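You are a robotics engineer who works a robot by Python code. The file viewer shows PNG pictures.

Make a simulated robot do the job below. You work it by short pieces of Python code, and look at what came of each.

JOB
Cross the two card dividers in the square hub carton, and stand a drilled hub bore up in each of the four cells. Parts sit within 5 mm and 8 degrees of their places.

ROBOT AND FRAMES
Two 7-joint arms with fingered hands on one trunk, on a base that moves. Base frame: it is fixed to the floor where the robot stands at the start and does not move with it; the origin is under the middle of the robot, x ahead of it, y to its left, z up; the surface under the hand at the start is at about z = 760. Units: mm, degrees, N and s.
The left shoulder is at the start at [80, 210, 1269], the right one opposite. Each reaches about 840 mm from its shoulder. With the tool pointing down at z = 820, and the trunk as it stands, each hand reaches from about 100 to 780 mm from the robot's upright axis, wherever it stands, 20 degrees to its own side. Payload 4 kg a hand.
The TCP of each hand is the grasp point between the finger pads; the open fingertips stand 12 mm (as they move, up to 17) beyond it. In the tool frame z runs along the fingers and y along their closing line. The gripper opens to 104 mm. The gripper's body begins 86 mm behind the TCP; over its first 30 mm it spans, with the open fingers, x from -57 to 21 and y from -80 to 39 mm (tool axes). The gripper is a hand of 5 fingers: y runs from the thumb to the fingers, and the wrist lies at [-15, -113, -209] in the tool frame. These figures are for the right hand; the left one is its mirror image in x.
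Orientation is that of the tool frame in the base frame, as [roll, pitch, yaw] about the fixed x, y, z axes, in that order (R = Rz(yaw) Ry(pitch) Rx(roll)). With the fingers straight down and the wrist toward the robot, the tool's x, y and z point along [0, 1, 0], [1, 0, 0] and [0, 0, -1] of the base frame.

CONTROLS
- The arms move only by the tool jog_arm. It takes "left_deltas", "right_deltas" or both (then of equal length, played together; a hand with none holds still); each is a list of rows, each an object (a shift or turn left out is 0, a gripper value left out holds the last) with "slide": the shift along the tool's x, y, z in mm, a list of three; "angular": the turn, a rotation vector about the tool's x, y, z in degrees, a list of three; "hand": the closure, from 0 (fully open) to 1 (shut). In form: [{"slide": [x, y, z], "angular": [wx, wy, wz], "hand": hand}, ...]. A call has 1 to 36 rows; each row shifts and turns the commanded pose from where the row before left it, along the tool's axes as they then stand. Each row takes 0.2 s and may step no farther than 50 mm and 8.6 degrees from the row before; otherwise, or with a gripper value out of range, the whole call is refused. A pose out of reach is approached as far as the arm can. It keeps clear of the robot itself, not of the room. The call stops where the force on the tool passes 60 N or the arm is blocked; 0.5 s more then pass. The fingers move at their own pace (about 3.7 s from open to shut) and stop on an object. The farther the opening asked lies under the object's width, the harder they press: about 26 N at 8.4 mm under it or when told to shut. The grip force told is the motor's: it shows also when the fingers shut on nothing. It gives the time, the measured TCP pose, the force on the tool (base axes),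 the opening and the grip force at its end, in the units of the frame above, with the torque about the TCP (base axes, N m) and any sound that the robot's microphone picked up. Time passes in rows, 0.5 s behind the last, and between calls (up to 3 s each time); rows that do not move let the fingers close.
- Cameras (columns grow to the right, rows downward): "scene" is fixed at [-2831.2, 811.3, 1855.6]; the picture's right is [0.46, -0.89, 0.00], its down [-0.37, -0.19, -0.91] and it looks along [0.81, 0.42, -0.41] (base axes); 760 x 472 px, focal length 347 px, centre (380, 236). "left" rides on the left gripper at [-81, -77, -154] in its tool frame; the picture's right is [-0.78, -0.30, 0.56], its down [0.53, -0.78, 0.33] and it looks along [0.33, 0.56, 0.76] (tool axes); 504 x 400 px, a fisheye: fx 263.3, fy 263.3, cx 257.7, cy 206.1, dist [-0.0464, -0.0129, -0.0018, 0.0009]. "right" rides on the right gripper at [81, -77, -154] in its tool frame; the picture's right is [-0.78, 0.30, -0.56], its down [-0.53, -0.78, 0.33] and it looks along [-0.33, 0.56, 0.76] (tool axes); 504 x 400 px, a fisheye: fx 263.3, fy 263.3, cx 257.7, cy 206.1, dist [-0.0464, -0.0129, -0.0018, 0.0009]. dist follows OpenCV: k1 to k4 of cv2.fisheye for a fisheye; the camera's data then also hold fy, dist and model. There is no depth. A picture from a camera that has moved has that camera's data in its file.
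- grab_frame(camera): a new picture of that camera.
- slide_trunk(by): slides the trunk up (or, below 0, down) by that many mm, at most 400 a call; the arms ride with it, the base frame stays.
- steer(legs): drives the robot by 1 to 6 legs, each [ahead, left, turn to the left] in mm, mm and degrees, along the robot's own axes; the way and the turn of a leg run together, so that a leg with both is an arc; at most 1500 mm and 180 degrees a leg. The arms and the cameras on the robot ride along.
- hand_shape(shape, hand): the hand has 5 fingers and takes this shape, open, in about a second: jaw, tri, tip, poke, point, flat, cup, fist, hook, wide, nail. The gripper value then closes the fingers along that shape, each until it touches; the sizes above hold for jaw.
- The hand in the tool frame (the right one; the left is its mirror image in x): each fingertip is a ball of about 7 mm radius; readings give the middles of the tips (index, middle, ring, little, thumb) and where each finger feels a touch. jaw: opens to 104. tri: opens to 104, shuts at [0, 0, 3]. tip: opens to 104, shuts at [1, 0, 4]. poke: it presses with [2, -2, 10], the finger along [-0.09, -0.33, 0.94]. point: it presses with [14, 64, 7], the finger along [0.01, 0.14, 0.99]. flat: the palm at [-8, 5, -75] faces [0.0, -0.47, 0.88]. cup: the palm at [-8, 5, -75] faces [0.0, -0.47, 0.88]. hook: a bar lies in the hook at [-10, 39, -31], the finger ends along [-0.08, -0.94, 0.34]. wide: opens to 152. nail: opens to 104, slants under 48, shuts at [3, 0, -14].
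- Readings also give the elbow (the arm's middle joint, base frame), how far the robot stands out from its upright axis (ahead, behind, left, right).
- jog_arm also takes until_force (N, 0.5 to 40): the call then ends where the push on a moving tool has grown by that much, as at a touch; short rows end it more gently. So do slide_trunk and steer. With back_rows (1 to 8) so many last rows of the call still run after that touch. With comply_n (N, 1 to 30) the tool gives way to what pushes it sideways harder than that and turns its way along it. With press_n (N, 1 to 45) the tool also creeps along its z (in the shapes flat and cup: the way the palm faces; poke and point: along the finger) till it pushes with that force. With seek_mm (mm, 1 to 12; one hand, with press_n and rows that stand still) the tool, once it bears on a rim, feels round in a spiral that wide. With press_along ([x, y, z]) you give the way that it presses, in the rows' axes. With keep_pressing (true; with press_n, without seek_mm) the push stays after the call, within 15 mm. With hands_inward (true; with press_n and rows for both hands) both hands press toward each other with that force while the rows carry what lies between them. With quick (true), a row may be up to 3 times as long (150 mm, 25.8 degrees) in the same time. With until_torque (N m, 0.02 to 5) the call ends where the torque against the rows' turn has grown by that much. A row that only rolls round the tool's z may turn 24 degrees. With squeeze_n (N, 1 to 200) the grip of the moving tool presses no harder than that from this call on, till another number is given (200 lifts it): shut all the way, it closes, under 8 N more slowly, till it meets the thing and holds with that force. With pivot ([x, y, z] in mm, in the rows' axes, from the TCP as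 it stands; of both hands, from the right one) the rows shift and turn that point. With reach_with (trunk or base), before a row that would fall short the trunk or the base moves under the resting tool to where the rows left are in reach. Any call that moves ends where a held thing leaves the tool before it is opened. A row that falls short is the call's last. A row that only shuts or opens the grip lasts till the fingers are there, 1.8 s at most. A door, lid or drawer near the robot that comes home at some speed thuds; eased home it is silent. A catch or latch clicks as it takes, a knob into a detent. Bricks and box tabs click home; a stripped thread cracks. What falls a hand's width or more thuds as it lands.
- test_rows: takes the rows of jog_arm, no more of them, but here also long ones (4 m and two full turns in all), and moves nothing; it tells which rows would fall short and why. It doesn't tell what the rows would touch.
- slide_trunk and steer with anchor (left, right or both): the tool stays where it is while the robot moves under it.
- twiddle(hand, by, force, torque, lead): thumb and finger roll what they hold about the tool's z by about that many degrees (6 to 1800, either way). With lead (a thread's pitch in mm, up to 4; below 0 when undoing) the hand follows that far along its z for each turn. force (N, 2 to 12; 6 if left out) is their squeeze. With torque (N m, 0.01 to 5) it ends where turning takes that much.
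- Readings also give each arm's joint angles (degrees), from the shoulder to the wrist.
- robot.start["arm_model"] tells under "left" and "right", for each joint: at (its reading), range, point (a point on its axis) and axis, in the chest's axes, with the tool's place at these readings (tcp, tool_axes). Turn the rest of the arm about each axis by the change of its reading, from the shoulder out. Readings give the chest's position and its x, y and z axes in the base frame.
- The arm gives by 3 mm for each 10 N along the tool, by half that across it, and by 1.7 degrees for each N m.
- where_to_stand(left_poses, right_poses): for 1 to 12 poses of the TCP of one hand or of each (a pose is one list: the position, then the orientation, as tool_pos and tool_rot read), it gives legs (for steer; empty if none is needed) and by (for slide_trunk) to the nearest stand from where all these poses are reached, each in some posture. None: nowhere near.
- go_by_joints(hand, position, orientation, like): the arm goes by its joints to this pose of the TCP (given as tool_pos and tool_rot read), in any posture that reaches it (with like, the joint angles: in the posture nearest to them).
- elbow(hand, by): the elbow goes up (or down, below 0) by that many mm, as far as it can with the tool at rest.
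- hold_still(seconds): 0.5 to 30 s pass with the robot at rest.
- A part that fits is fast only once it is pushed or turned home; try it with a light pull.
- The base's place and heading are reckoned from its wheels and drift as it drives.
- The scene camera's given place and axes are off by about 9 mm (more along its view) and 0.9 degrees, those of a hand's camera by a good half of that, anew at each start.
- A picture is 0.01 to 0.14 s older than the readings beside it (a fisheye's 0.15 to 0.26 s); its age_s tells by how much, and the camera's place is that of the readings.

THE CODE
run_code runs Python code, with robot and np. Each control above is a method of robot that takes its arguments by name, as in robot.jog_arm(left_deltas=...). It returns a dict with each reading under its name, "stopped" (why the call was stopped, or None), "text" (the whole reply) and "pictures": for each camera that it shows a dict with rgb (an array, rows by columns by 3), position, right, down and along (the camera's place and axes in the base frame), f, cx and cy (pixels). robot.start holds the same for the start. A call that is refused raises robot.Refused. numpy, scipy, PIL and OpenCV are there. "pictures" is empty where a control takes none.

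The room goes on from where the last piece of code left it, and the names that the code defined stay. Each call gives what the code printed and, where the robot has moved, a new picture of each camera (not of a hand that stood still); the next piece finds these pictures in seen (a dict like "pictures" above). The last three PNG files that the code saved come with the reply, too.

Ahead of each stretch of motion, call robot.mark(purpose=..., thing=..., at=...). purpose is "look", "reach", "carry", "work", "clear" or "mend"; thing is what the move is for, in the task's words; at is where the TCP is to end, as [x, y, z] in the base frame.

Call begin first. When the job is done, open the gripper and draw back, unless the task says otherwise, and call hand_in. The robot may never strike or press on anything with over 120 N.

Request:
begin()

```text
The code runs in /workdir/runs/start0.
t: 0.0
left_tool_pos: [393.8, 325.1, 1041.6]
left_tool_rot: [-179.9, 0.0, 90.0]
left_contact_force: [-1.1, -0.1, -0.8]
left_moment: [-0.03, 0.0, 0.0]
left_opening: 103.8
left_gripper_force: 0.1
left_shape: jaw
left_fingertips: [[-6.5, 57.9, 3.0], [11.0, 59.0, 4.5], [27.6, 59.4, -0.4], [43.1, 56.5, -18.5], [0.3, -59.2, 2.2]]
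left_joint angles: [34.9, 23.0, -2.2, 126.1, 22.0, -114.9, -17.2]
left_elbow: [161.4, 266.9, 986.4]
right_tool_pos: [590.2, -78.2, 1069.5]
right_tool_rot: [-179.8, 0.1, 90.0]
right_contact_force: [0.4, -0.1, 0.5]
right_moment: [0.04, 0.01, -0.02]
right_opening: 103.8
right_gripper_force: 0.0
right_shape: jaw
right_fingertips: [[5.8, 58.1, 3.1], [-10.9, 58.8, 3.1], [-27.3, 59.1, 0.3], [-42.9, 57.1, -18.8], [0.0, -58.4, 2.5]]
right_joint angles: [-24.2, 49.2, 11.7, 86.2, -17.1, -97.3, 5.6]
right_elbow: [276.9, -119.2, 1059.1]
trunk travel left (down, up): [-644.0, 196.0]
robot x, y, heading: [-0.1, 3.0, -0.3]
stands out: [667.0, 270.0, 387.0, 294.0]
chest position: [3.6, 0.6, 1270.7]
chest axes: [[1.0, 0.0, -0.0025], [0.0, 1.0, -0.0008], [0.0025, 0.0008, 1.0]]
at 0 s; pictures: scene, right, left
```

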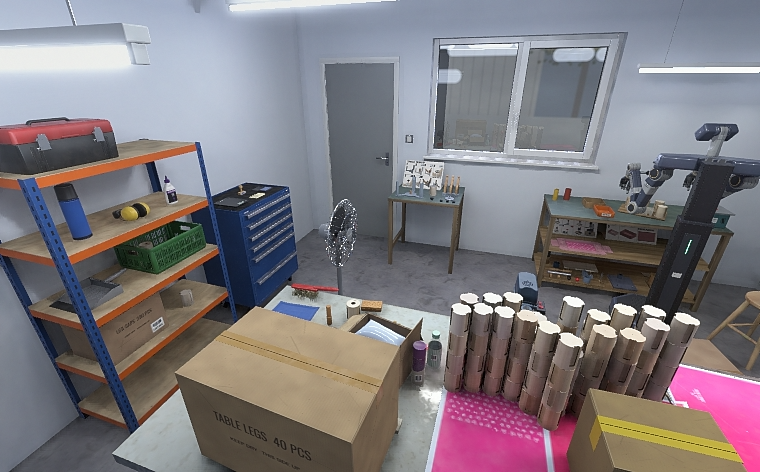

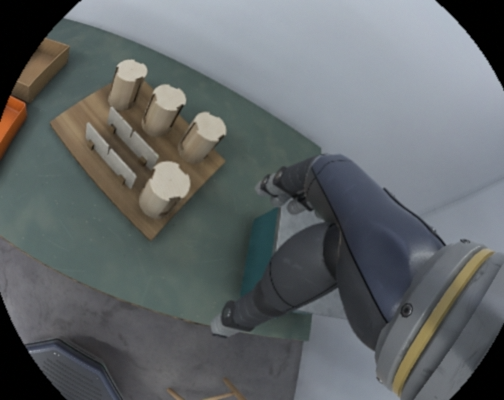

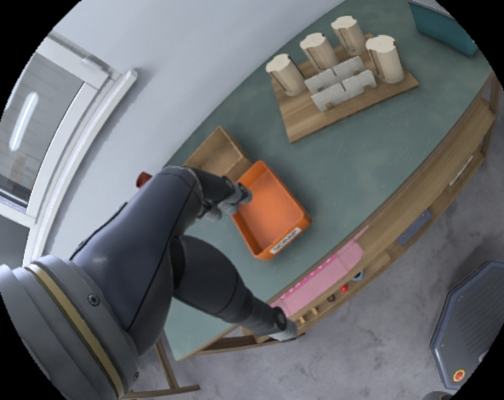

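```python
from PIL import Image
import cv2, os
print(robot.start.keys())
print(robot.start['arm_model'])
P=robot.start['pictures']
for k,p in P.items():
    print(k,{a:b for a,b in p.items() if a!='rgb'})
def up(p,name,box=None,s=3):
    im=Image.fromarray(np.asarray(p['rgb']).astype(np.uint8))
    if box: im=im.crop(box)
    im=im.resize((int(im.width*s),int(im.height*s)),Image.BICUBIC); im.save(name)
up(P['right'],'r.png',(0,0,300,280),4)
up(P['left'],'l.png',(150,0,504,290),4)
up(P['scene'],'s.png',(520,110,760,330),5)
print(os.getcwd())
```

```text
dict_keys(['stopped', 'text', 't', 'left_tool_pos', 'left_tool_rot', 'left_contact_force', 'left_moment', 'left_opening', 'left_gripper_force', 'left_shape', 'left_fingertips', 'left_joint angles', 'left_elbow', 'right_tool_pos', 'right_tool_rot', 'right_contact_force', 'right_moment', 'right_opening', 'right_gripper_force', 'right_shape', 'right_fingertips', 'right_joint angles', 'right_elbow', 'trunk travel left (down, up)', 'robot x, y, heading', 'stands out', 'chest position', 'chest axes', 'pictures', 'arm_model'])
{'left': {'at': [34.95, 22.98, -2.15, 126.12, 21.98, -114.86, -17.25], 'range': [[-107.0, 107.0], [-66.0, 124.0], [-147.0, 147.0], [2.0, 147.0], [-164.0, 164.0], [-115.0, 115.0], [-172.0, 172.0]], 'point': [[76.7, 208.9, 70.5], [76.9, 209.0, 0.5], [105.9, 229.2, -82.3], [158.1, 266.4, -283.3], [185.6, 282.7, -190.6], [274.5, 337.4, -15.3], [316.8, 337.5, -71.1]], 'axis': [[-0.0025, -0.0008, 1.0], [0.5729, -0.8197, 0.0008], [-0.3223, -0.2244, 0.9197], [0.5442, -0.8389, -0.014], [-0.4358, -0.2683, -0.8591], [0.2362, -0.9552, 0.1785], [-0.6049, -0.0007, 0.7963]], 'slides': [False, False, False, False, False, False, False], 'tcp': [388.7, 322.6, -224.1], 'tool_axes': [[-0.0001, 1.0, 0.0008], [1.0, 0.0001, 0.0038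], [0.0038, 0.0008, -1.0]]}, 'right': {'at': [-24.21, 49.22, 11.71, 86.2, -17.14, -97.31, 5.63], 'range': [[-107.0, 107.0], [-66.0, 124.0], [-147.0, 147.0], [2.0, 147.0], [-164.0, 164.0], [-115.0, 115.0], [-172.0, 172.0]], 'point': [[76.7, -211.1, 70.1], [76.9, -211.0, 0.1], [139.2, -183.0, -58.5], [271.2, -119.2, -210.1], [326.4, -116.0, -129.1], [471.0, -96.2, 13.4], [513.4, -96.2, -42.4]], 'axis': [[0.0025, 0.0008, -1.0], [0.41, -0.9121, 0.0003], [0.6922, 0.311, -0.6512], [0.281, -0.9473, -0.1537], [0.7091, 0.0971, 0.6984], [0.0779, -0.9952, 0.0592], [0.6049, 0.0, -0.7963]], 'slides': [False, False, False, False, False, False, False], 'tcp': [585.3, -81.2, -195.4], 'tool_axes': [[0.0001, 1.0, 0.0001], [1.0, -0.0001, 0.0039], [0.0039, 0.0001, -1.0]]}}
scene {'position': array([-2831.2,   811.3,  1855.6]), 'right': array([ 0.4635, -0.8861,  0.    ]), 'down': array([-0.3676, -0.1923, -0.9099]), 'along': array([ 0.8062,  0.4218, -0.4148]), 'f': 347.3, 'cx': 380.0, 'cy': 236.0, 'age_s': 0.109}
right {'position': array([ 514.6,    2.9, 1224.1]), 'right': array([ 0.297 , -0.7746,  0.5584]), 'down': array([-0.7775, -0.5357, -0.3296]), 'along': array([ 0.5544, -0.3362, -0.7613]), 'f': 263.3, 'cx': 257.7, 'cy': 206.1, 'fy': 263.3, 'dist': array([-0.0464, -0.0129, -0.0018,  0.0009]), 'model': 'fisheye', 'age_s': 0.197}
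left {'position': array([ 316.2,  244.2, 1199.7]), 'right': array([-0.296 , -0.7759, -0.5572]), 'down': array([-0.777 ,  0.5348, -0.3319]), 'along': array([ 0.5555,  0.3347, -0.7612]), 'f': 263.3, 'cx': 257.7, 'cy': 206.1, 'fy': 263.3, 'dist': array([-0.0464, -0.0129, -0.0018,  0.0009]), 'model': 'fisheye', 'age_s': 0.199}
/workdir/runs/start0
at 0 s; pictures: r.png, l.png, s.png
```

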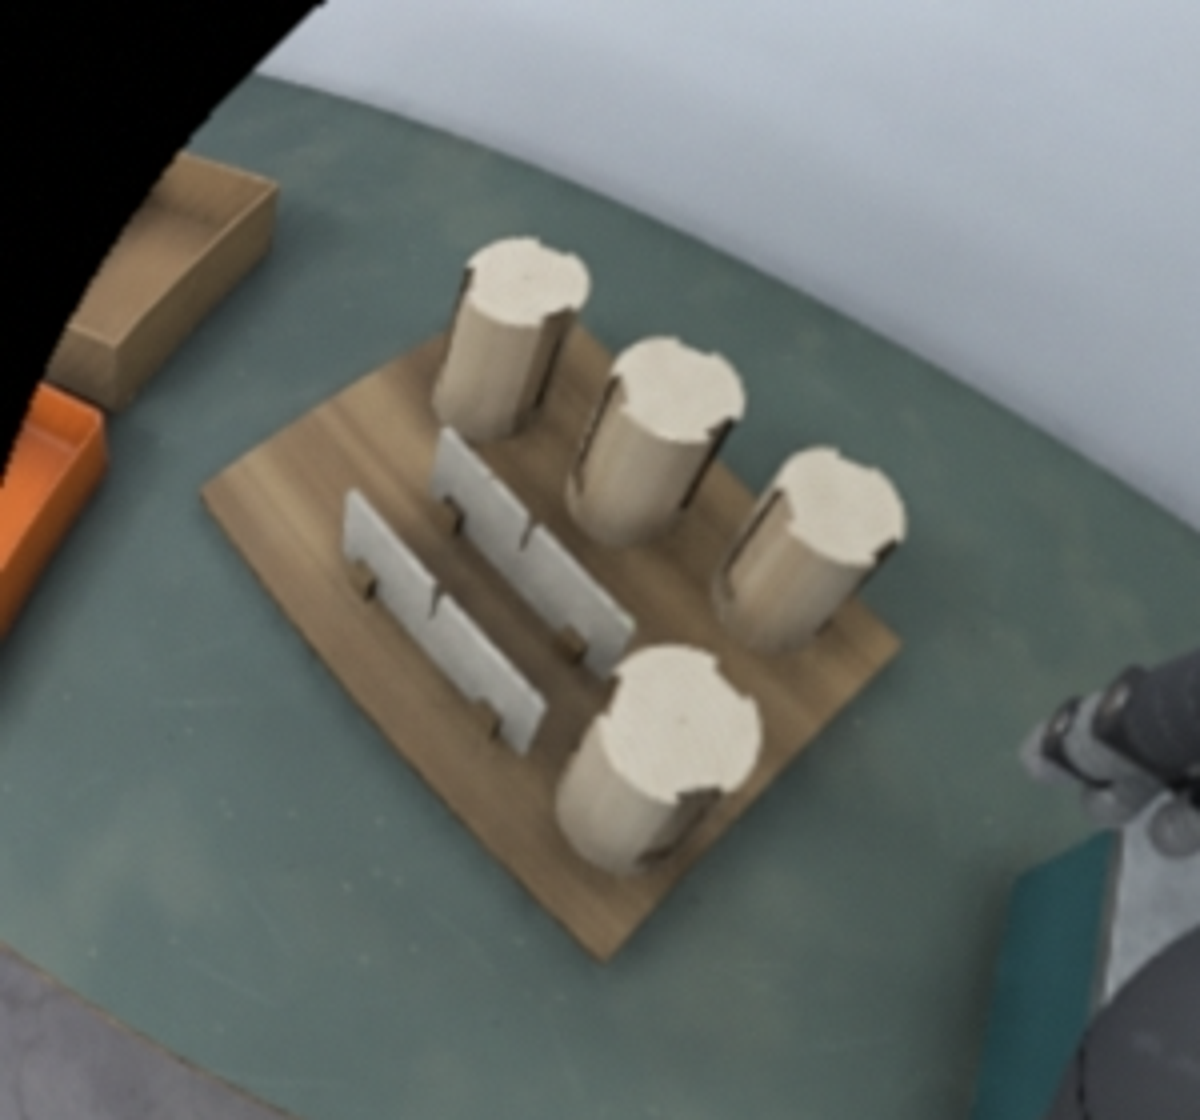

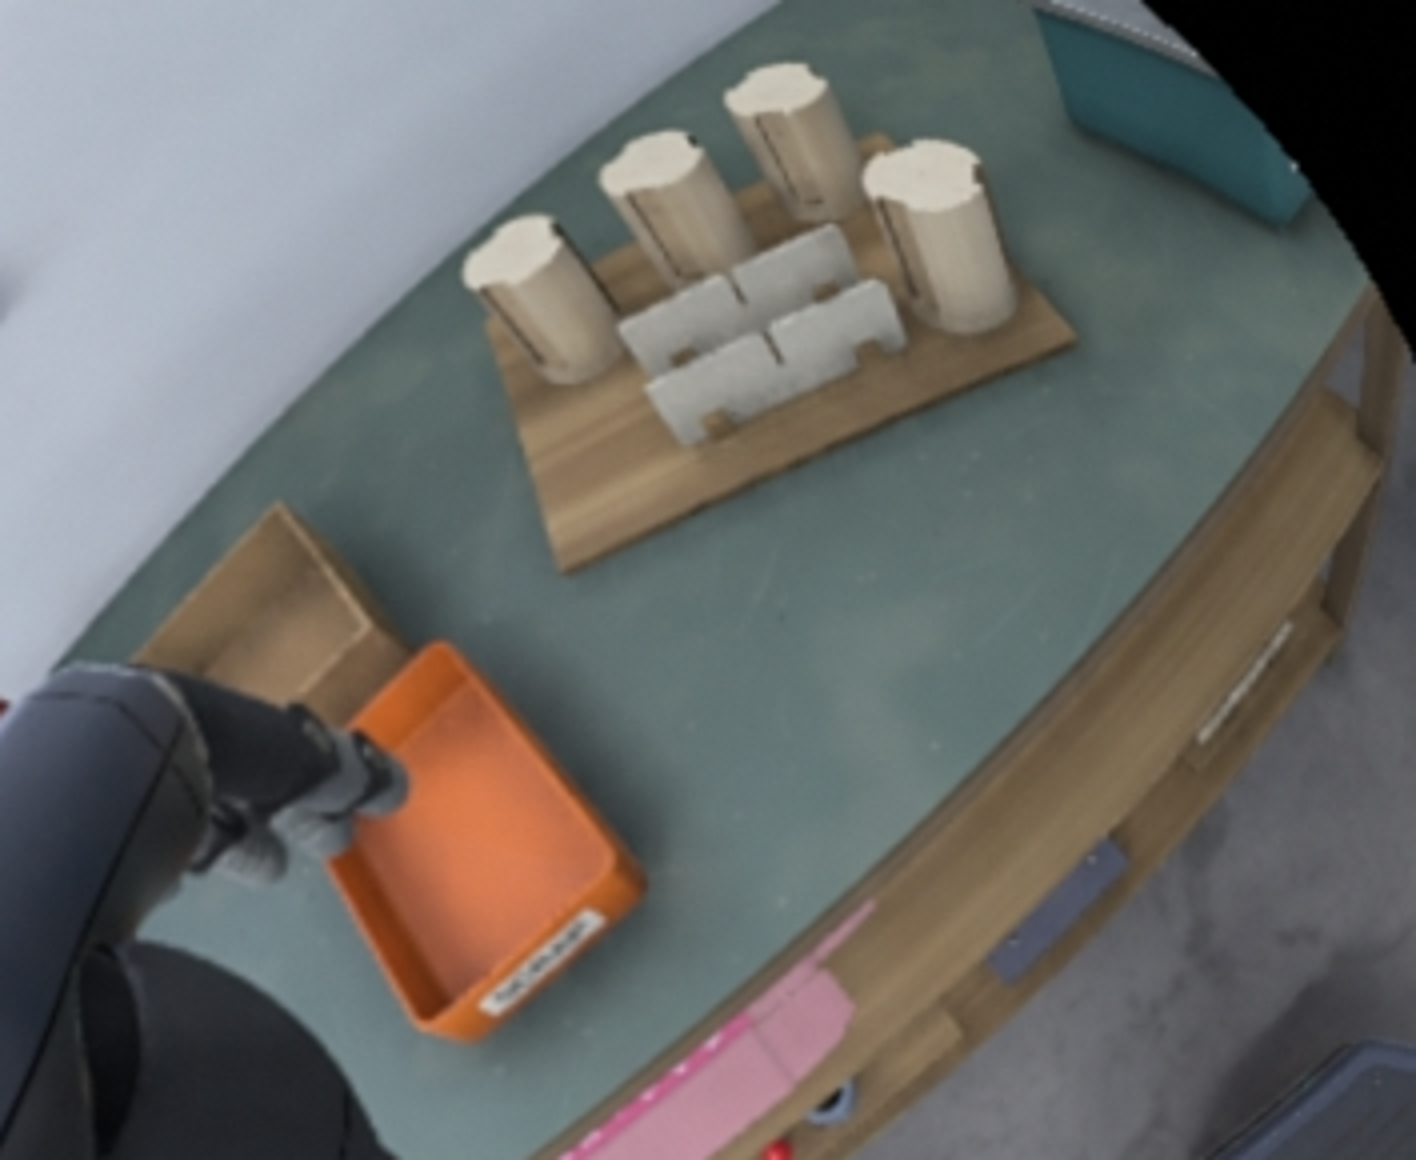

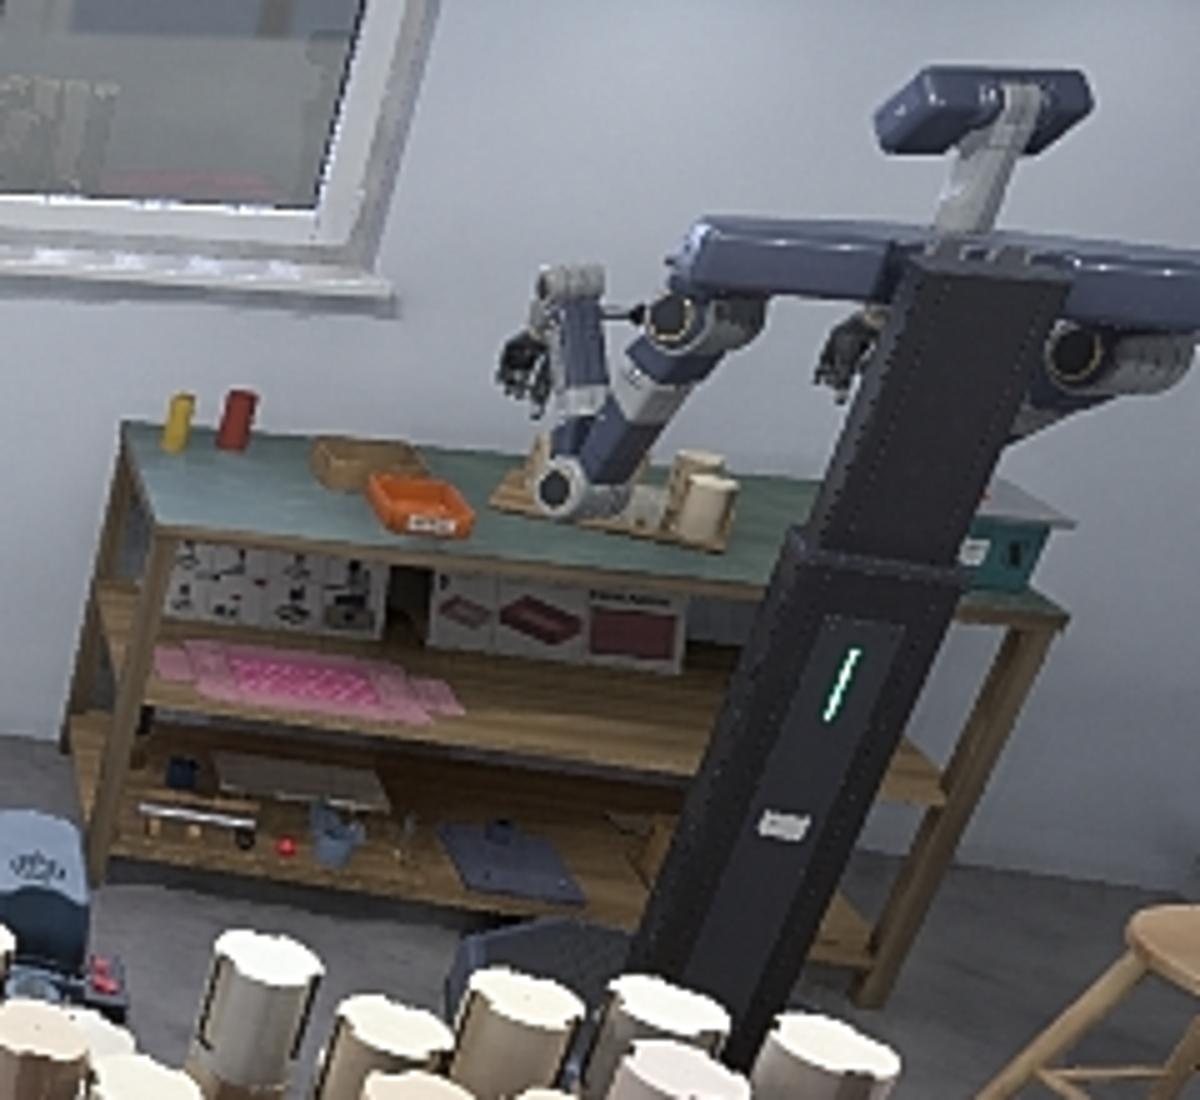

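```python
from scipy.spatial.transform import Rotation as Rot
def ray(p,u,v):
    if p.get('model')=='fisheye':
        K=np.array([[p['f'],0,p['cx']],[0,p['fy'],p['cy']],[0,0,1.]])
        x=(u-p['cx'])/p['f']; y=(v-p['cy'])/p['fy']; td=np.hypot(x,y); th=td
        k=p['dist']
        for _ in range(20):
            f=th*(1+k[0]*th**2+k[1]*th**4+k[2]*th**6+k[3]*th**8)-td
            df=1+3*k[0]*th**2+5*k[1]*th**4+7*k[2]*th**6+9*k[3]*th**8
            th-=f/df
        d=np.array([np.sin(th)*x/max(td,1e-9),np.sin(th)*y/max(td,1e-9),np.cos(th)])
    else:
        d=np.array([(u-p['cx'])/p['f'],(v-p['cy'])/p['f'],1.]); d/=np.linalg.norm(d)
    return d[0]*np.asarray(p['right'])+d[1]*np.asarray(p['down'])+d[2]*np.asarray(p['along'])
def proj(p,X):
    X=np.asarray(X,float); D=X-np.asarray(p['position'])
    x=D@p['right']; y=D@p['down']; z=D@p['along']
    if p.get('model')=='fisheye':
        r=np.hypot(x,y); th=np.arctan2(r,z); k=p['dist']
        td=th*(1+k[0]*th**2+k[1]*th**4+k[2]*th**6+k[3]*th**8)
        return np.stack([p['cx']+p['f']*td*x/np.maximum(r,1e-9),p['cy']+p['fy']*td*y/np.maximum(r,1e-9)],-1)
    return np.stack([p['cx']+p['f']*x/z,p['cy']+p['f']*y/z],-1)
def onz(p,u,v,z):
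    d=ray(p,u,v); o=np.asarray(p['position']); return o+d*(z-o[2])/d[2]
def tri(obs):
    A=np.zeros((3,3)); b=np.zeros(3)
    for p,u,v in obs:
        d=ray(p,u,v); d/=np.linalg.norm(d); M=np.eye(3)-np.outer(d,d); A+=M; b+=M@p['position']
    X=np.linalg.solve(A,b)
    return X,[np.round(proj(p,X)-[u,v],1) for p,u,v in obs]
def ortho(p,name,z,xr,yr,s=2,grid=50):
    xs=np.arange(xr[1],xr[0],-1/s); ys=np.arange(yr[1],yr[0],-1/s)
    Y,X=np.meshgrid(ys,xs); W=np.stack([X,Y,np.full_like(X,z)],-1)
    uv=proj(p,W).astype(np.float32)
    im=cv2.remap(np.asarray(p['rgb']).astype(np.uint8),uv[...,0],uv[...,1],cv2.INTER_CUBIC)
    im=np.ascontiguousarray(im)
    if grid:
        for x in range(int(np.ceil(xr[0]/grid))*grid,int(xr[1]),grid):
            r=int((xr[1]-x)*s); cv2.line(im,(0,r),(12,r),(255,255,0),1); cv2.putText(im,str(x),(14,r+4),0,0.4,(255,255,0),1)
            for y in range(int(np.ceil(yr[0]/grid))*grid,int(yr[1]),grid):
                c=int((yr[1]-y)*s); cv2.drawMarker(im,(c,r),(255,255,0),cv2.MARKER_CROSS,5,1)
        for y in range(int(np.ceil(yr[0]/grid))*grid,int(yr[1]),grid):
            c=int((yr[1]-y)*s); cv2.putText(im,str(y),(c-10,12),0,0.4,(255,255,0),1)
    if name: Image.fromarray(im).save(name)
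    return im
R0=P['right'];L0=P['left'];S0=P['scene']
def r_(u,v): return (R0,u/4-.375,v/4-.375)
def l_(u,v): return (L0,150+u/4-.375,v/4-.375)
for n,a,b in [('hubA',(527,279),(514,250)),('hubB',(676,390),(653,162)),('hubC',(838,506),(777,90)),('hubD',(683,721),(923,175)),
  ('trayNL',(202,492),(563,570)),('trayNR',(604,961),(1077,337)),('d1L',(353,490),(647,387)),('d1R',(546,706),(884,281)),('d1slot',(441,590),(766,333)),
  ('d2L',(447,427),(619,325)),('d2R',(635,626),(835,224)),('d2slot',(534,520),(727,272)),('carton far right',(277,186),(281,503)),('carton near right',(116,343),(371,620))]:
    X,e=tri([r_(*a),l_(*b)]); print(n,X.round(1),e)
up(S0,'s.png',(430,270,720,440),5)
ortho(R0,'o1.png',765,(350,850),(-300,550),1.5)
ortho(L0,'o2.png',765,(350,850),(-300,750),1.4)
```

```text
hubA [884.1 205.3 858.3] [array([ 0.2, -1.4]), array([1.1, 0.5])]
hubB [877.   98.7 858.6] [array([ 0.1, -1.8]), array([1.4, 0.5])]
hubC [873.9  -2.3 859.5] [array([ 0.1, -1.8]), array([1.3, 0.5])]
hubD [7.295e+02 3.000e-01 8.567e+02] [array([-0.1, -1.8]), array([1.3, 0.4])]
trayNL [729.5 301.8 760.9] [array([ 0. , -1.5]), array([1.3, 0.5])]
trayNR [654.8 -26.4 766.1] [array([-0.3, -1.5]), array([1.1, 0.3])]
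d1L [752.9 200.  815.9] [array([ 0. , -1.7]), array([1.4, 0.5])]
d1R [721.2  54.8 814.5] [array([-0.1, -1.4]), array([1. , 0.3])]
d1slot [738.3 128.3 813.9] [array([-0. , -1.3]), array([1. , 0.4])]
d2L [811.2 186.9 817.4] [array([ 0.1, -1.6]), array([1.3, 0.5])]
d2R [779.4  43.5 817.6] [array([-0.1, -1.8]), array([1.4, 0.5])]
d2slot [795.5 115.6 817.6] [array([ 0. , -1.7]), array([1.3, 0.5])]
carton far right [891.  432.6 810. ] [array([ 0.2, -1.1]), array([1. , 0.4])]
carton near right [736.4 402.  814.2] [array([ 0.1, -1.1]), array([1. , 0.4])]
at 0 s; pictures: s.png, o1.png, o2.png
```

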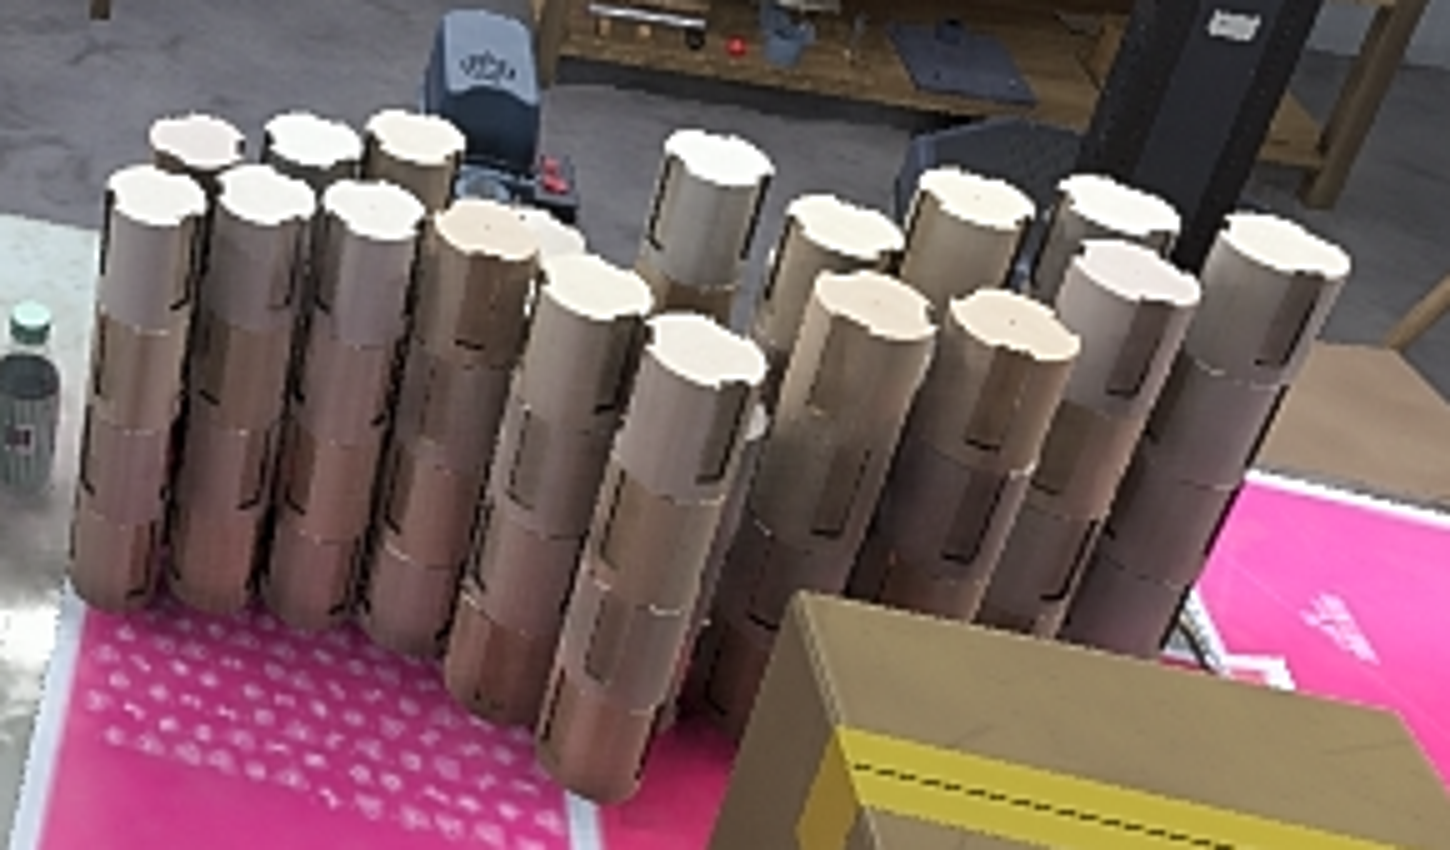

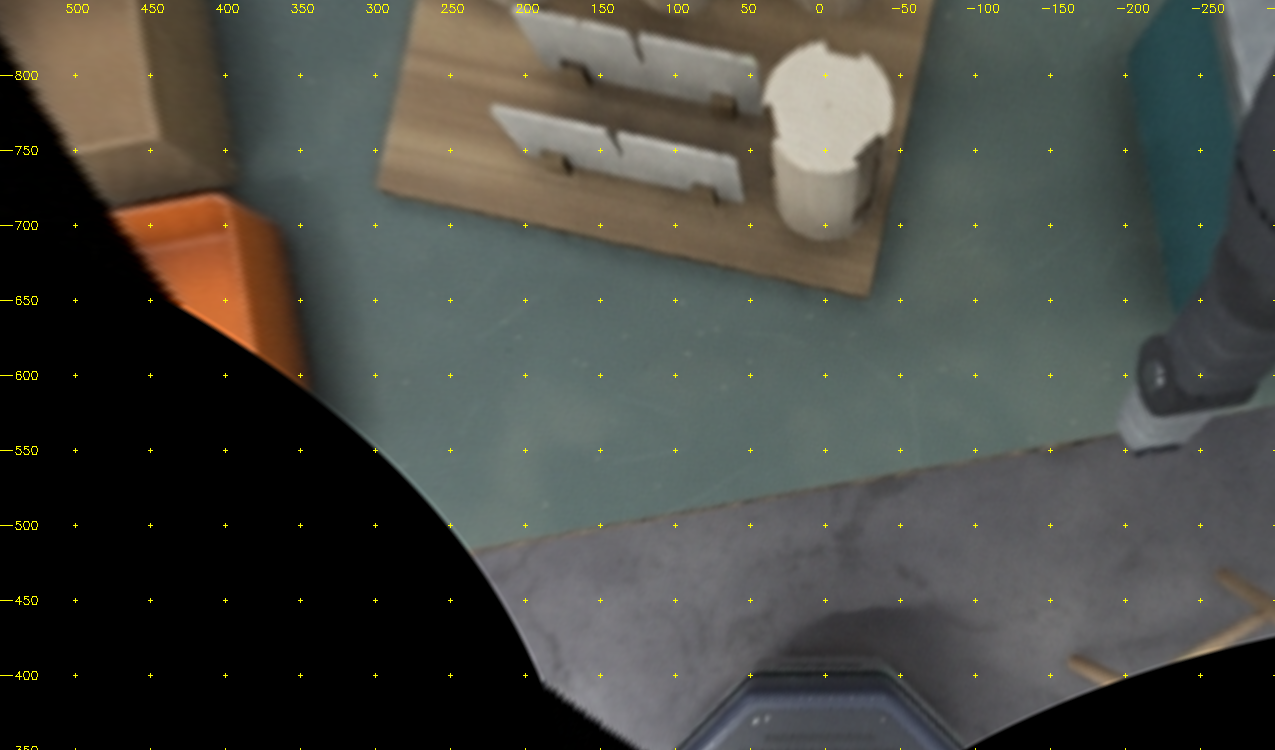

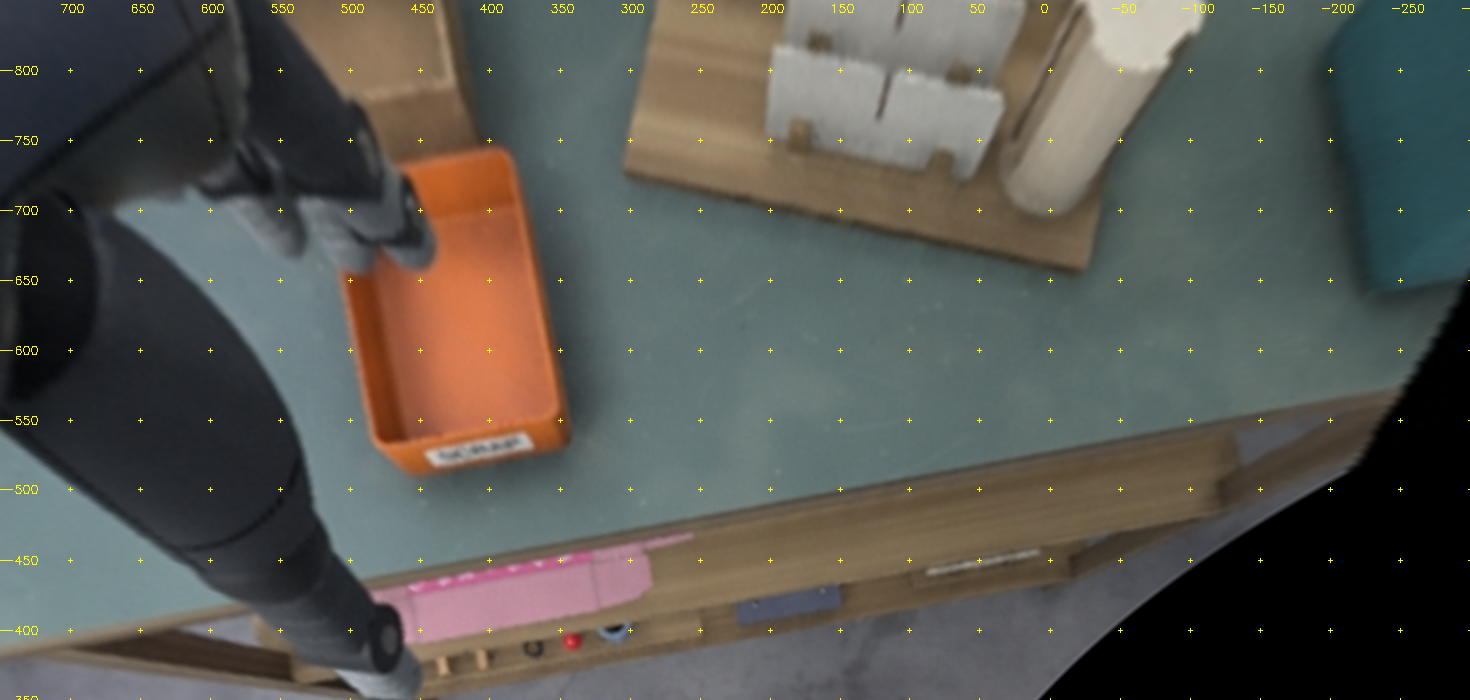

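```python
from scipy.optimize import least_squares
np.set_printoptions(suppress=True,precision=2,linewidth=160)
AM=robot.start['arm_model']
def fk(h,q,pts=False):
    m=AM[h]; R=np.eye(3); t=np.zeros(3); out=[]
    for i in range(7):
        a=np.array(m['axis'][i]); a/=np.linalg.norm(a); p=np.array(m['point'][i])
        out.append(R@p+t)
        Ri=Rot.from_rotvec(a*np.radians(q[i]-m['at'][i])).as_matrix()
        t=R@(p-Ri@p)+t; R=R@Ri
    X=R@np.array(m['tcp'])+t; Rt=R@np.array(m['tool_axes']).T
    return (X,Rt,out) if pts else (X,Rt)
def ik(h,X,R,q0=None,w=0.02):
    m=AM[h]; rg=np.array(m['range']); q0=np.clip(np.array(m['at'] if q0 is None else q0,float),rg[:,0]+3.1,rg[:,1]-3.1)
    def f(q):
        x,r=fk(h,q); return np.r_[x-X,np.degrees(Rot.from_matrix(r@R.T).as_rotvec())*4,w*(q-q0)]
    s=least_squares(f,q0,bounds=(rg[:,0]+3,rg[:,1]-3)); return s.x,np.linalg.norm(s.fun[:6])
def Rz(a): return Rot.from_euler('z',a,degrees=True).as_matrix()
def Rx(a): return Rot.from_euler('x',a,degrees=True).as_matrix()
def Ry(a): return Rot.from_euler('y',a,degrees=True).as_matrix()
RD=np.array([[0,1,0],[1,0,0],[0,0,-1.]]).T
def down(yaw,lean=0): # yaw: heading of tool y; lean: about that line (+: fingers point to the left)
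    return Rz(yaw)@Rx(lean)@RD
cc=np.array([799,494,0.]); cu=Rz(11)[:,0]; cv_=Rz(11)[:,1]; Z=np.array([0,0,1.])
def evalstand(bx,by,hd,dz):
    B=Rz(hd); o=np.array([bx,by,1270+dz])
    T=[('right','hubA',[884,205,838],down(25)),('right','hubA50',[884,205,838],down(60)),('right','hubA-20',[884,205,838],down(-10)),('right','hubC',[874,-2,838],down(0)),('right','hubD',[729,0,838],down(0)),('right','hubDup',[729,0,960],down(0)),
     ('right','d2',[790,90,805],down(-12.5)),('right','d1lean',[727,80,805],down(-12.5,25)),
     ('right','d1 in',cc-50*cv_+800*Z,down(11,25)),('right','d1 in along u',cc+800*Z,down(101,0)),
     ('left','d2 in',cc+800*Z,down(-79)),('left','cell far',cc+38*cu+38*cv_+835*Z,down(-34)),('left','cell far r',cc+38*cu-38*cv_+835*Z,down(-34))]
    for h,n,X,R in T:
        q,e=ik(h,B.T@(np.array(X)-o),B.T@R,[0,50,0,70,0,-80,0]); print(h,n,q.round(0),round(e,1))
    for h,l in (('right',90),('left',-90)):
        q,e=ik(h,np.array([520,-25*np.sign(l),1010-o[2]]),down(0,l),[0,50,0,70,0,-80,0]); print(h,'ho',q.round(0),round(e,1),fk(h,q,True)[2][3]+[0,0,o[2]])
n_=Rz(10.2)[:,0]; t_=Rz(10.2)[:,1]
b=195*n_+150*t_; print(b); evalstand(b[0],b[1],10,-60)
for z in (100,150,200,250): print(z,onz(R0,58,337,z),onz(L0,490,262,z),onz(L0,452,290,z),onz(L0,430,345,z))
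up(L0,'l.png',(250,150,504,400),4)
```

```text
[165.36 182.16   0.  ]
right hubA [ -7.  55.  -1.  36.   6. -55. -10.] 0.0
right hubA50 [ -2.  70.  14.   8.  20. -57. -63.] 0.1
right hubA-20 [-12.  57.  -7.  33. -18. -61.  42.] 0.0
right hubC [  9.  43.   3.  57.  -1. -63.  -2.] 0.0
right hubD [  6.  17.   5.  95.  -1. -75.  -2.] 0.0
right hubDup [  7.  31.   5. 103.  -2. -98.  -2.] 0.0
right d2 [ -5.  28.  -1.  73. -18. -69.  30.] 0.0
right d1lean [  1.   9.   6.  92.  11. -59.  21.] 0.0
right d1 in [-28.  65.   3.   6.   2. -27.  31.] 0.1
right d1 in along u [-27.  69.  12.   5.  27. -49. -82.] 86.6
left d2 in [   8.   69.   16.    5.   21.  -76. -108.] 39.8
left cell far [ 11.  71.  16.   5.  20. -58. -70.] 3.6
left cell far r [  3.  68.  13.  11.  20. -57. -62.] 0.1
right ho [ -7.  12.  13.  90.  80. -60.  14.] 0.0 [ 119.23 -201.51  912.64]
left ho [ -6.  12.  13.  90.  80. -60.  14.] 0.0 [119.35 200.06 912.92]
100 [242.92 115.39 100.  ] [ 239.49 -132.43  100.  ] [251.36  80.3  100.  ] [ 92.98 251.68 100.  ]
150 [255.   110.38 150.  ] [ 242.98 -115.3   150.  ] [254.31  87.75 150.  ] [103.13 251.34 150.  ]
200 [267.09 105.38 200.  ] [246.46 -98.18 200.  ] [257.26  95.2  200.  ] [113.28 251.   200.  ]
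250 [279.17 100.38 250.  ] [249.95 -81.06 250.  ] [260.21 102.65 250.  ] [123.42 250.66 250.  ]
at 0 s; pictures: l.png
```

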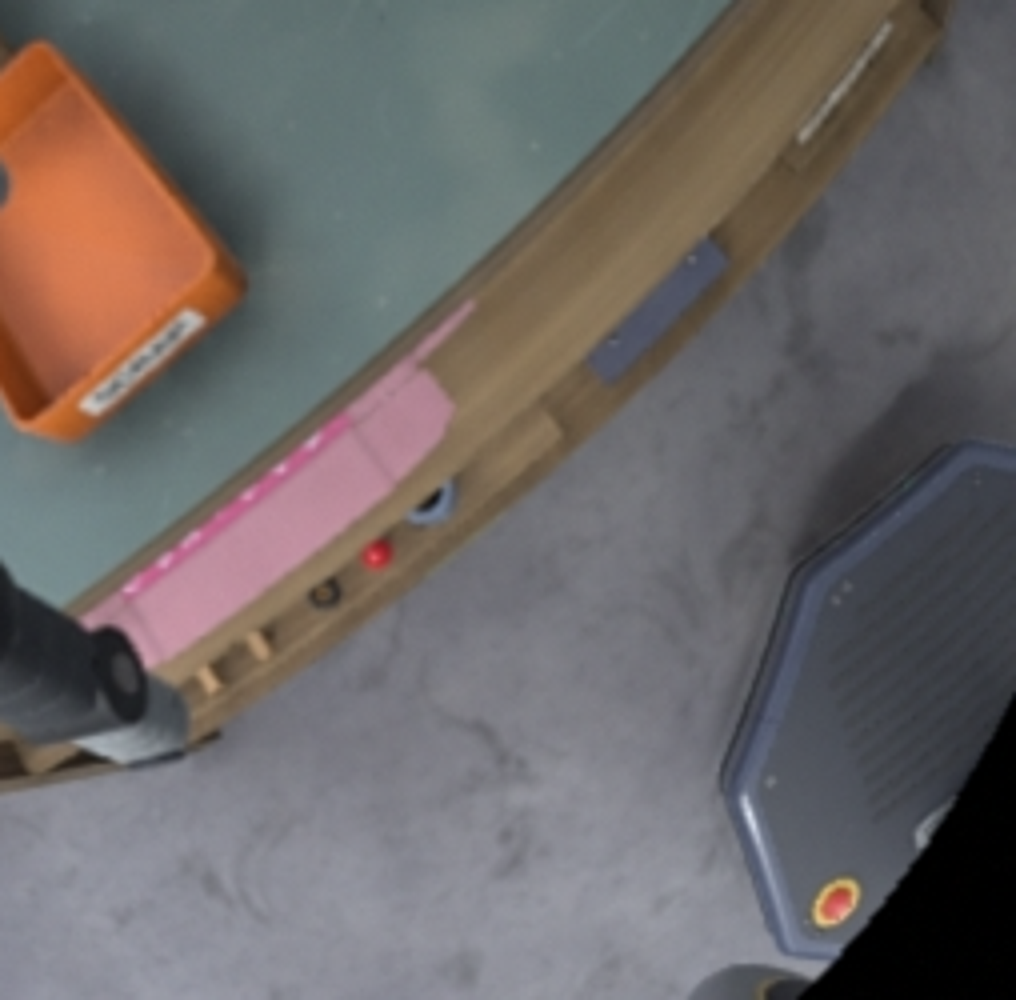

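```python
for nn,tt,dz in ((220,170,-120),(220,170,-160)):
    b=nn*n_+tt*t_; print(b,dz); evalstand(b[0],b[1],10,dz)
for z in (130,150,180): 
    for uv in ((250+215/4,150+735/4),(250+640/4,150+400/4),(250+925/4,150+50/4)):
        X=onz(L0,*uv,z); print(z,X,X@n_)
for uv in ((250+100/4,150+590/4),(250+730/4,150+2/4)):
    X=onz(L0,*uv,760); print(X,X@n_)
```

```text
[186.42 206.27   0.  ] -120
right hubA [ -4.  51.  -1.  54.   7. -69. -10.] 0.0
right hubA50 [ -1.  61.   5.  36.  25. -75. -54.] 0.0
right hubA-20 [-11.  52.  -4.  52. -17. -74.  35.] 0.0
right hubC [ 11.  43.   4.  68.   0. -75.  -5.] 0.0
right hubD [  9.  20.   7. 105.   1. -88.  -6.] 0.0
right hubDup [  10.   39.    6.  108.   -0. -111.   -6.] 0.0
right d2 [ -4.  27.   1.  86. -16. -80.  24.] 0.0
right d1lean [  4.   9.   8. 104.  12. -72.  19.] 0.0
right d1 in [-28.  51.   3.  41.   2. -49.  32.] 0.0
right d1 in along u [-26.  74.  14.   5.  24. -58. -78.] 51.5
left d2 in [   7.   74.   16.    5.   21.  -84. -103.] 9.6
left cell far [  8.  62.   7.  35.  25. -76. -58.] 0.0
left cell far r [  1.  60.   5.  38.  24. -73. -50.] 0.0
right ho [ -8.  16.  14.  98.  73. -63.  27.] 0.0 [ 142.03 -197.03  856.97]
left ho [ -8.  16.  14.  98.  73. -64.  26.] 0.0 [142.12 195.65 857.24]
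[186.42 206.27   0.  ] -160
right hubA [ -4.  55.  -1.  56.   7. -75.  -9.] 0.0
right hubA50 [ -1.  64.   5.  39.  25. -80. -52.] 0.0
right hubA-20 [-11.  56.  -4.  55. -17. -79.  33.] 0.0
right hubC [ 11.  47.   4.  70.  -0. -81.  -5.] 0.0
right hubD [  9.  25.   7. 107.   1. -96.  -6.] 0.0
right hubDup [ -16.   55.   38.  107.  -27. -112.  -29.] 0.0
right d2 [ -4.  31.   1.  89. -15. -87.  22.] 0.0
right d1lean [  3.  14.   9. 108.  12. -80.  20.] 0.0
right d1 in [-28.  53.   3.  46.   2. -56.  32.] 0.0
right d1 in along u [-26.  78.  14.   5.  23. -62. -76.] 45.7
left d2 in [   7.   78.   16.    5.   21.  -88. -101.] 4.1
left cell far [  8.  64.   7.  38.  24. -81. -55.] 0.0
left cell far r [  1.  63.   4.  41.  23. -78. -47.] 0.0
right ho [ -9.  21.  16. 101.  68. -67.  34.] 0.0 [ 163.73 -191.1   823.  ]
left ho [ -9.  21.  16. 101.  68. -67.  34.] 0.0 [163.81 189.81 823.25]
130 [394.36 725.9  130.  ] 516.6697792537686
130 [497.02 167.47 130.  ] 518.8239609365999
130 [ 605.73 -354.45  130.  ] 533.390066382792
150 [392.89 716.9  150.  ] 513.6367226130684
150 [493.64 168.9  150.  ] 515.7506279252756
150 [ 600.32 -343.26  150.  ] 530.0443933612555
180 [390.7  703.39 180.  ] 509.08713765201804
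180 [488.57 171.06 180.  ] 511.14062840828905
180 [ 592.2  -326.47  180.  ] 525.025883828951
[436.38 471.61 760.  ] 512.9993617045926
[515.55  69.98 760.  ] 519.7980264425939
at 0 s; pictures: none, as the robot has not moved
```

```python
LOG=[]; ST={}
def keep(r,show=True,hands=('left','right')):
    ST.update({k:v for k,v in r.items() if k not in('pictures',)})
    if show:
        print('t',r.get('t'),'stopped',r['stopped'])
        for h in hands:
            if h+'_tool_pos' in r: print(' ',h,r[h+'_tool_pos'],r[h+'_tool_rot'],'F',r.get(h+'_contact_force'),'M',r.get(h+'_moment'),'open',r.get(h+'_opening'),r.get(h+'_gripper_force'),'q',r.get(h+'_joint angles'))
        known=set(robot.start.keys())
        for k in r:
            if k not in known: print('  ',k,r[k])
    return r
PIC={}
def snap(tag,cams=('left','right')):
    for c in cams:
        p=robot.grab_frame(camera=c)['pictures'][c]; p=dict(p); p['cam']=c
        if c!='scene': p['tcp']=np.array(ST[c+'_tool_pos']); p['R']=Rot.from_euler('xyz',ST[c+'_tool_rot'],degrees=True).as_matrix()
        p['st']=dict(ST); PIC[tag+'_'+c[0]]=p
keep(robot.start,False); snap('start')
b=214*n_+170*t_; d=Rz(-4.85)@(b-[0,3,0]); print(b,d)
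robot.mark(purpose='reach',thing='card divider',at=[775,230,940])
r=keep(robot.steer(legs=[[float(d[0]),float(d[1]),10.3]])); print(r['robot x, y, heading'])
snap('a')
r=keep(robot.slide_trunk(by=-130)); snap('b'); print(r['text'])
up(PIC['a_r'],'r.png',None,2.5); up(PIC['b_l'],'l.png',None,2.5); up(PIC['b_r'],'r2.png',None,2.5)
```

```text
[180.51 205.21   0.  ] [196.96 186.22   0.  ]
t 2.5 stopped None
  left [507.0, 589.5, 1042.9] [-179.9, 0.1, 100.2] F [-0.5, -0.1, 0.3] M [0.01, 0.05, 0.01] open 103.8 0.0 q [34.9, 23.1, -2.1, 126.0, 22.0, -114.9, -17.2]
  right [774.5, 226.4, 1071.2] [-179.9, 0.1, 100.2] F [-0.6, 0.8, 0.2] M [0.01, 0.0, 0.02] open 103.8 0.1 q [-24.2, 49.3, 11.7, 86.2, -17.2, -97.4, 5.6]
[180.0, 199.6, 10.1]
t 4.7 stopped None
  left [508.0, 590.0, 913.3] [-179.9, 0.1, 100.2] F [0.7, 0.4, -0.8] M [0.0, -0.03, -0.02] open 103.8 0.1 q [35.0, 23.2, -2.3, 126.0, 22.0, -115.0, -17.1]
  right [773.8, 228.5, 941.2] [-179.9, 0.1, 100.2] F [0.4, 0.3, -0.4] M [0.0, 0.0, 0.0] open 103.8 0.0 q [-24.2, 49.4, 11.6, 86.0, -17.2, -97.5, 5.7]
t: 4.7
left_tool_pos: [508.0, 590.0, 913.3]
left_tool_rot: [-179.9, 0.1, 100.2]
left_contact_force: [0.7, 0.4, -0.8]
left_moment: [0.0, -0.03, -0.02]
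left_opening: 103.8
left_gripper_force: 0.1
left_shape: jaw
left_fingertips: [[-6.5, 57.9, 3.0], [11.0, 59.0, 4.5], [27.6, 59.4, -0.4], [43.1, 56.5, -18.5], [0.3, -59.2, 2.2]]
left_joint angles: [35.0, 23.2, -2.3, 126.0, 22.0, -115.0, -17.1]
left_elbow: [289.0, 491.3, 856.4]
right_tool_pos: [773.8, 228.5, 941.2]
right_tool_rot: [-179.9, 0.1, 100.2]
right_contact_force: [0.4, 0.3, -0.4]
right_moment: [0.0, 0.0, 0.0]
right_opening: 103.8
right_gripper_force: 0.0
right_shape: jaw
right_fingertips: [[5.8, 58.1, 3.1], [-10.9, 58.8, 3.1], [-27.3, 59.1, 0.3], [-42.9, 57.1, -18.8], [0.0, -58.4, 2.5]]
right_joint angles: [-24.2, 49.4, 11.6, 86.0, -17.2, -97.5, 5.7]
right_elbow: [470.8, 132.7, 929.9]
trunk travel left (down, up): [-514.0, 326.0]
robot x, y, heading: [180.0, 199.6, 10.1]
stands out: [666.0, 270.0, 387.0, 295.0]
chest position: [181.3, 201.7, 1138.8]
chest axes: [[0.9842, 0.1771, -0.0023], [-0.1771, 0.9842, -0.0007], [0.0021, 0.0011, 1.0]]
at 5 s; pictures: scene, right, left, r.png, l.png, r2.png
```

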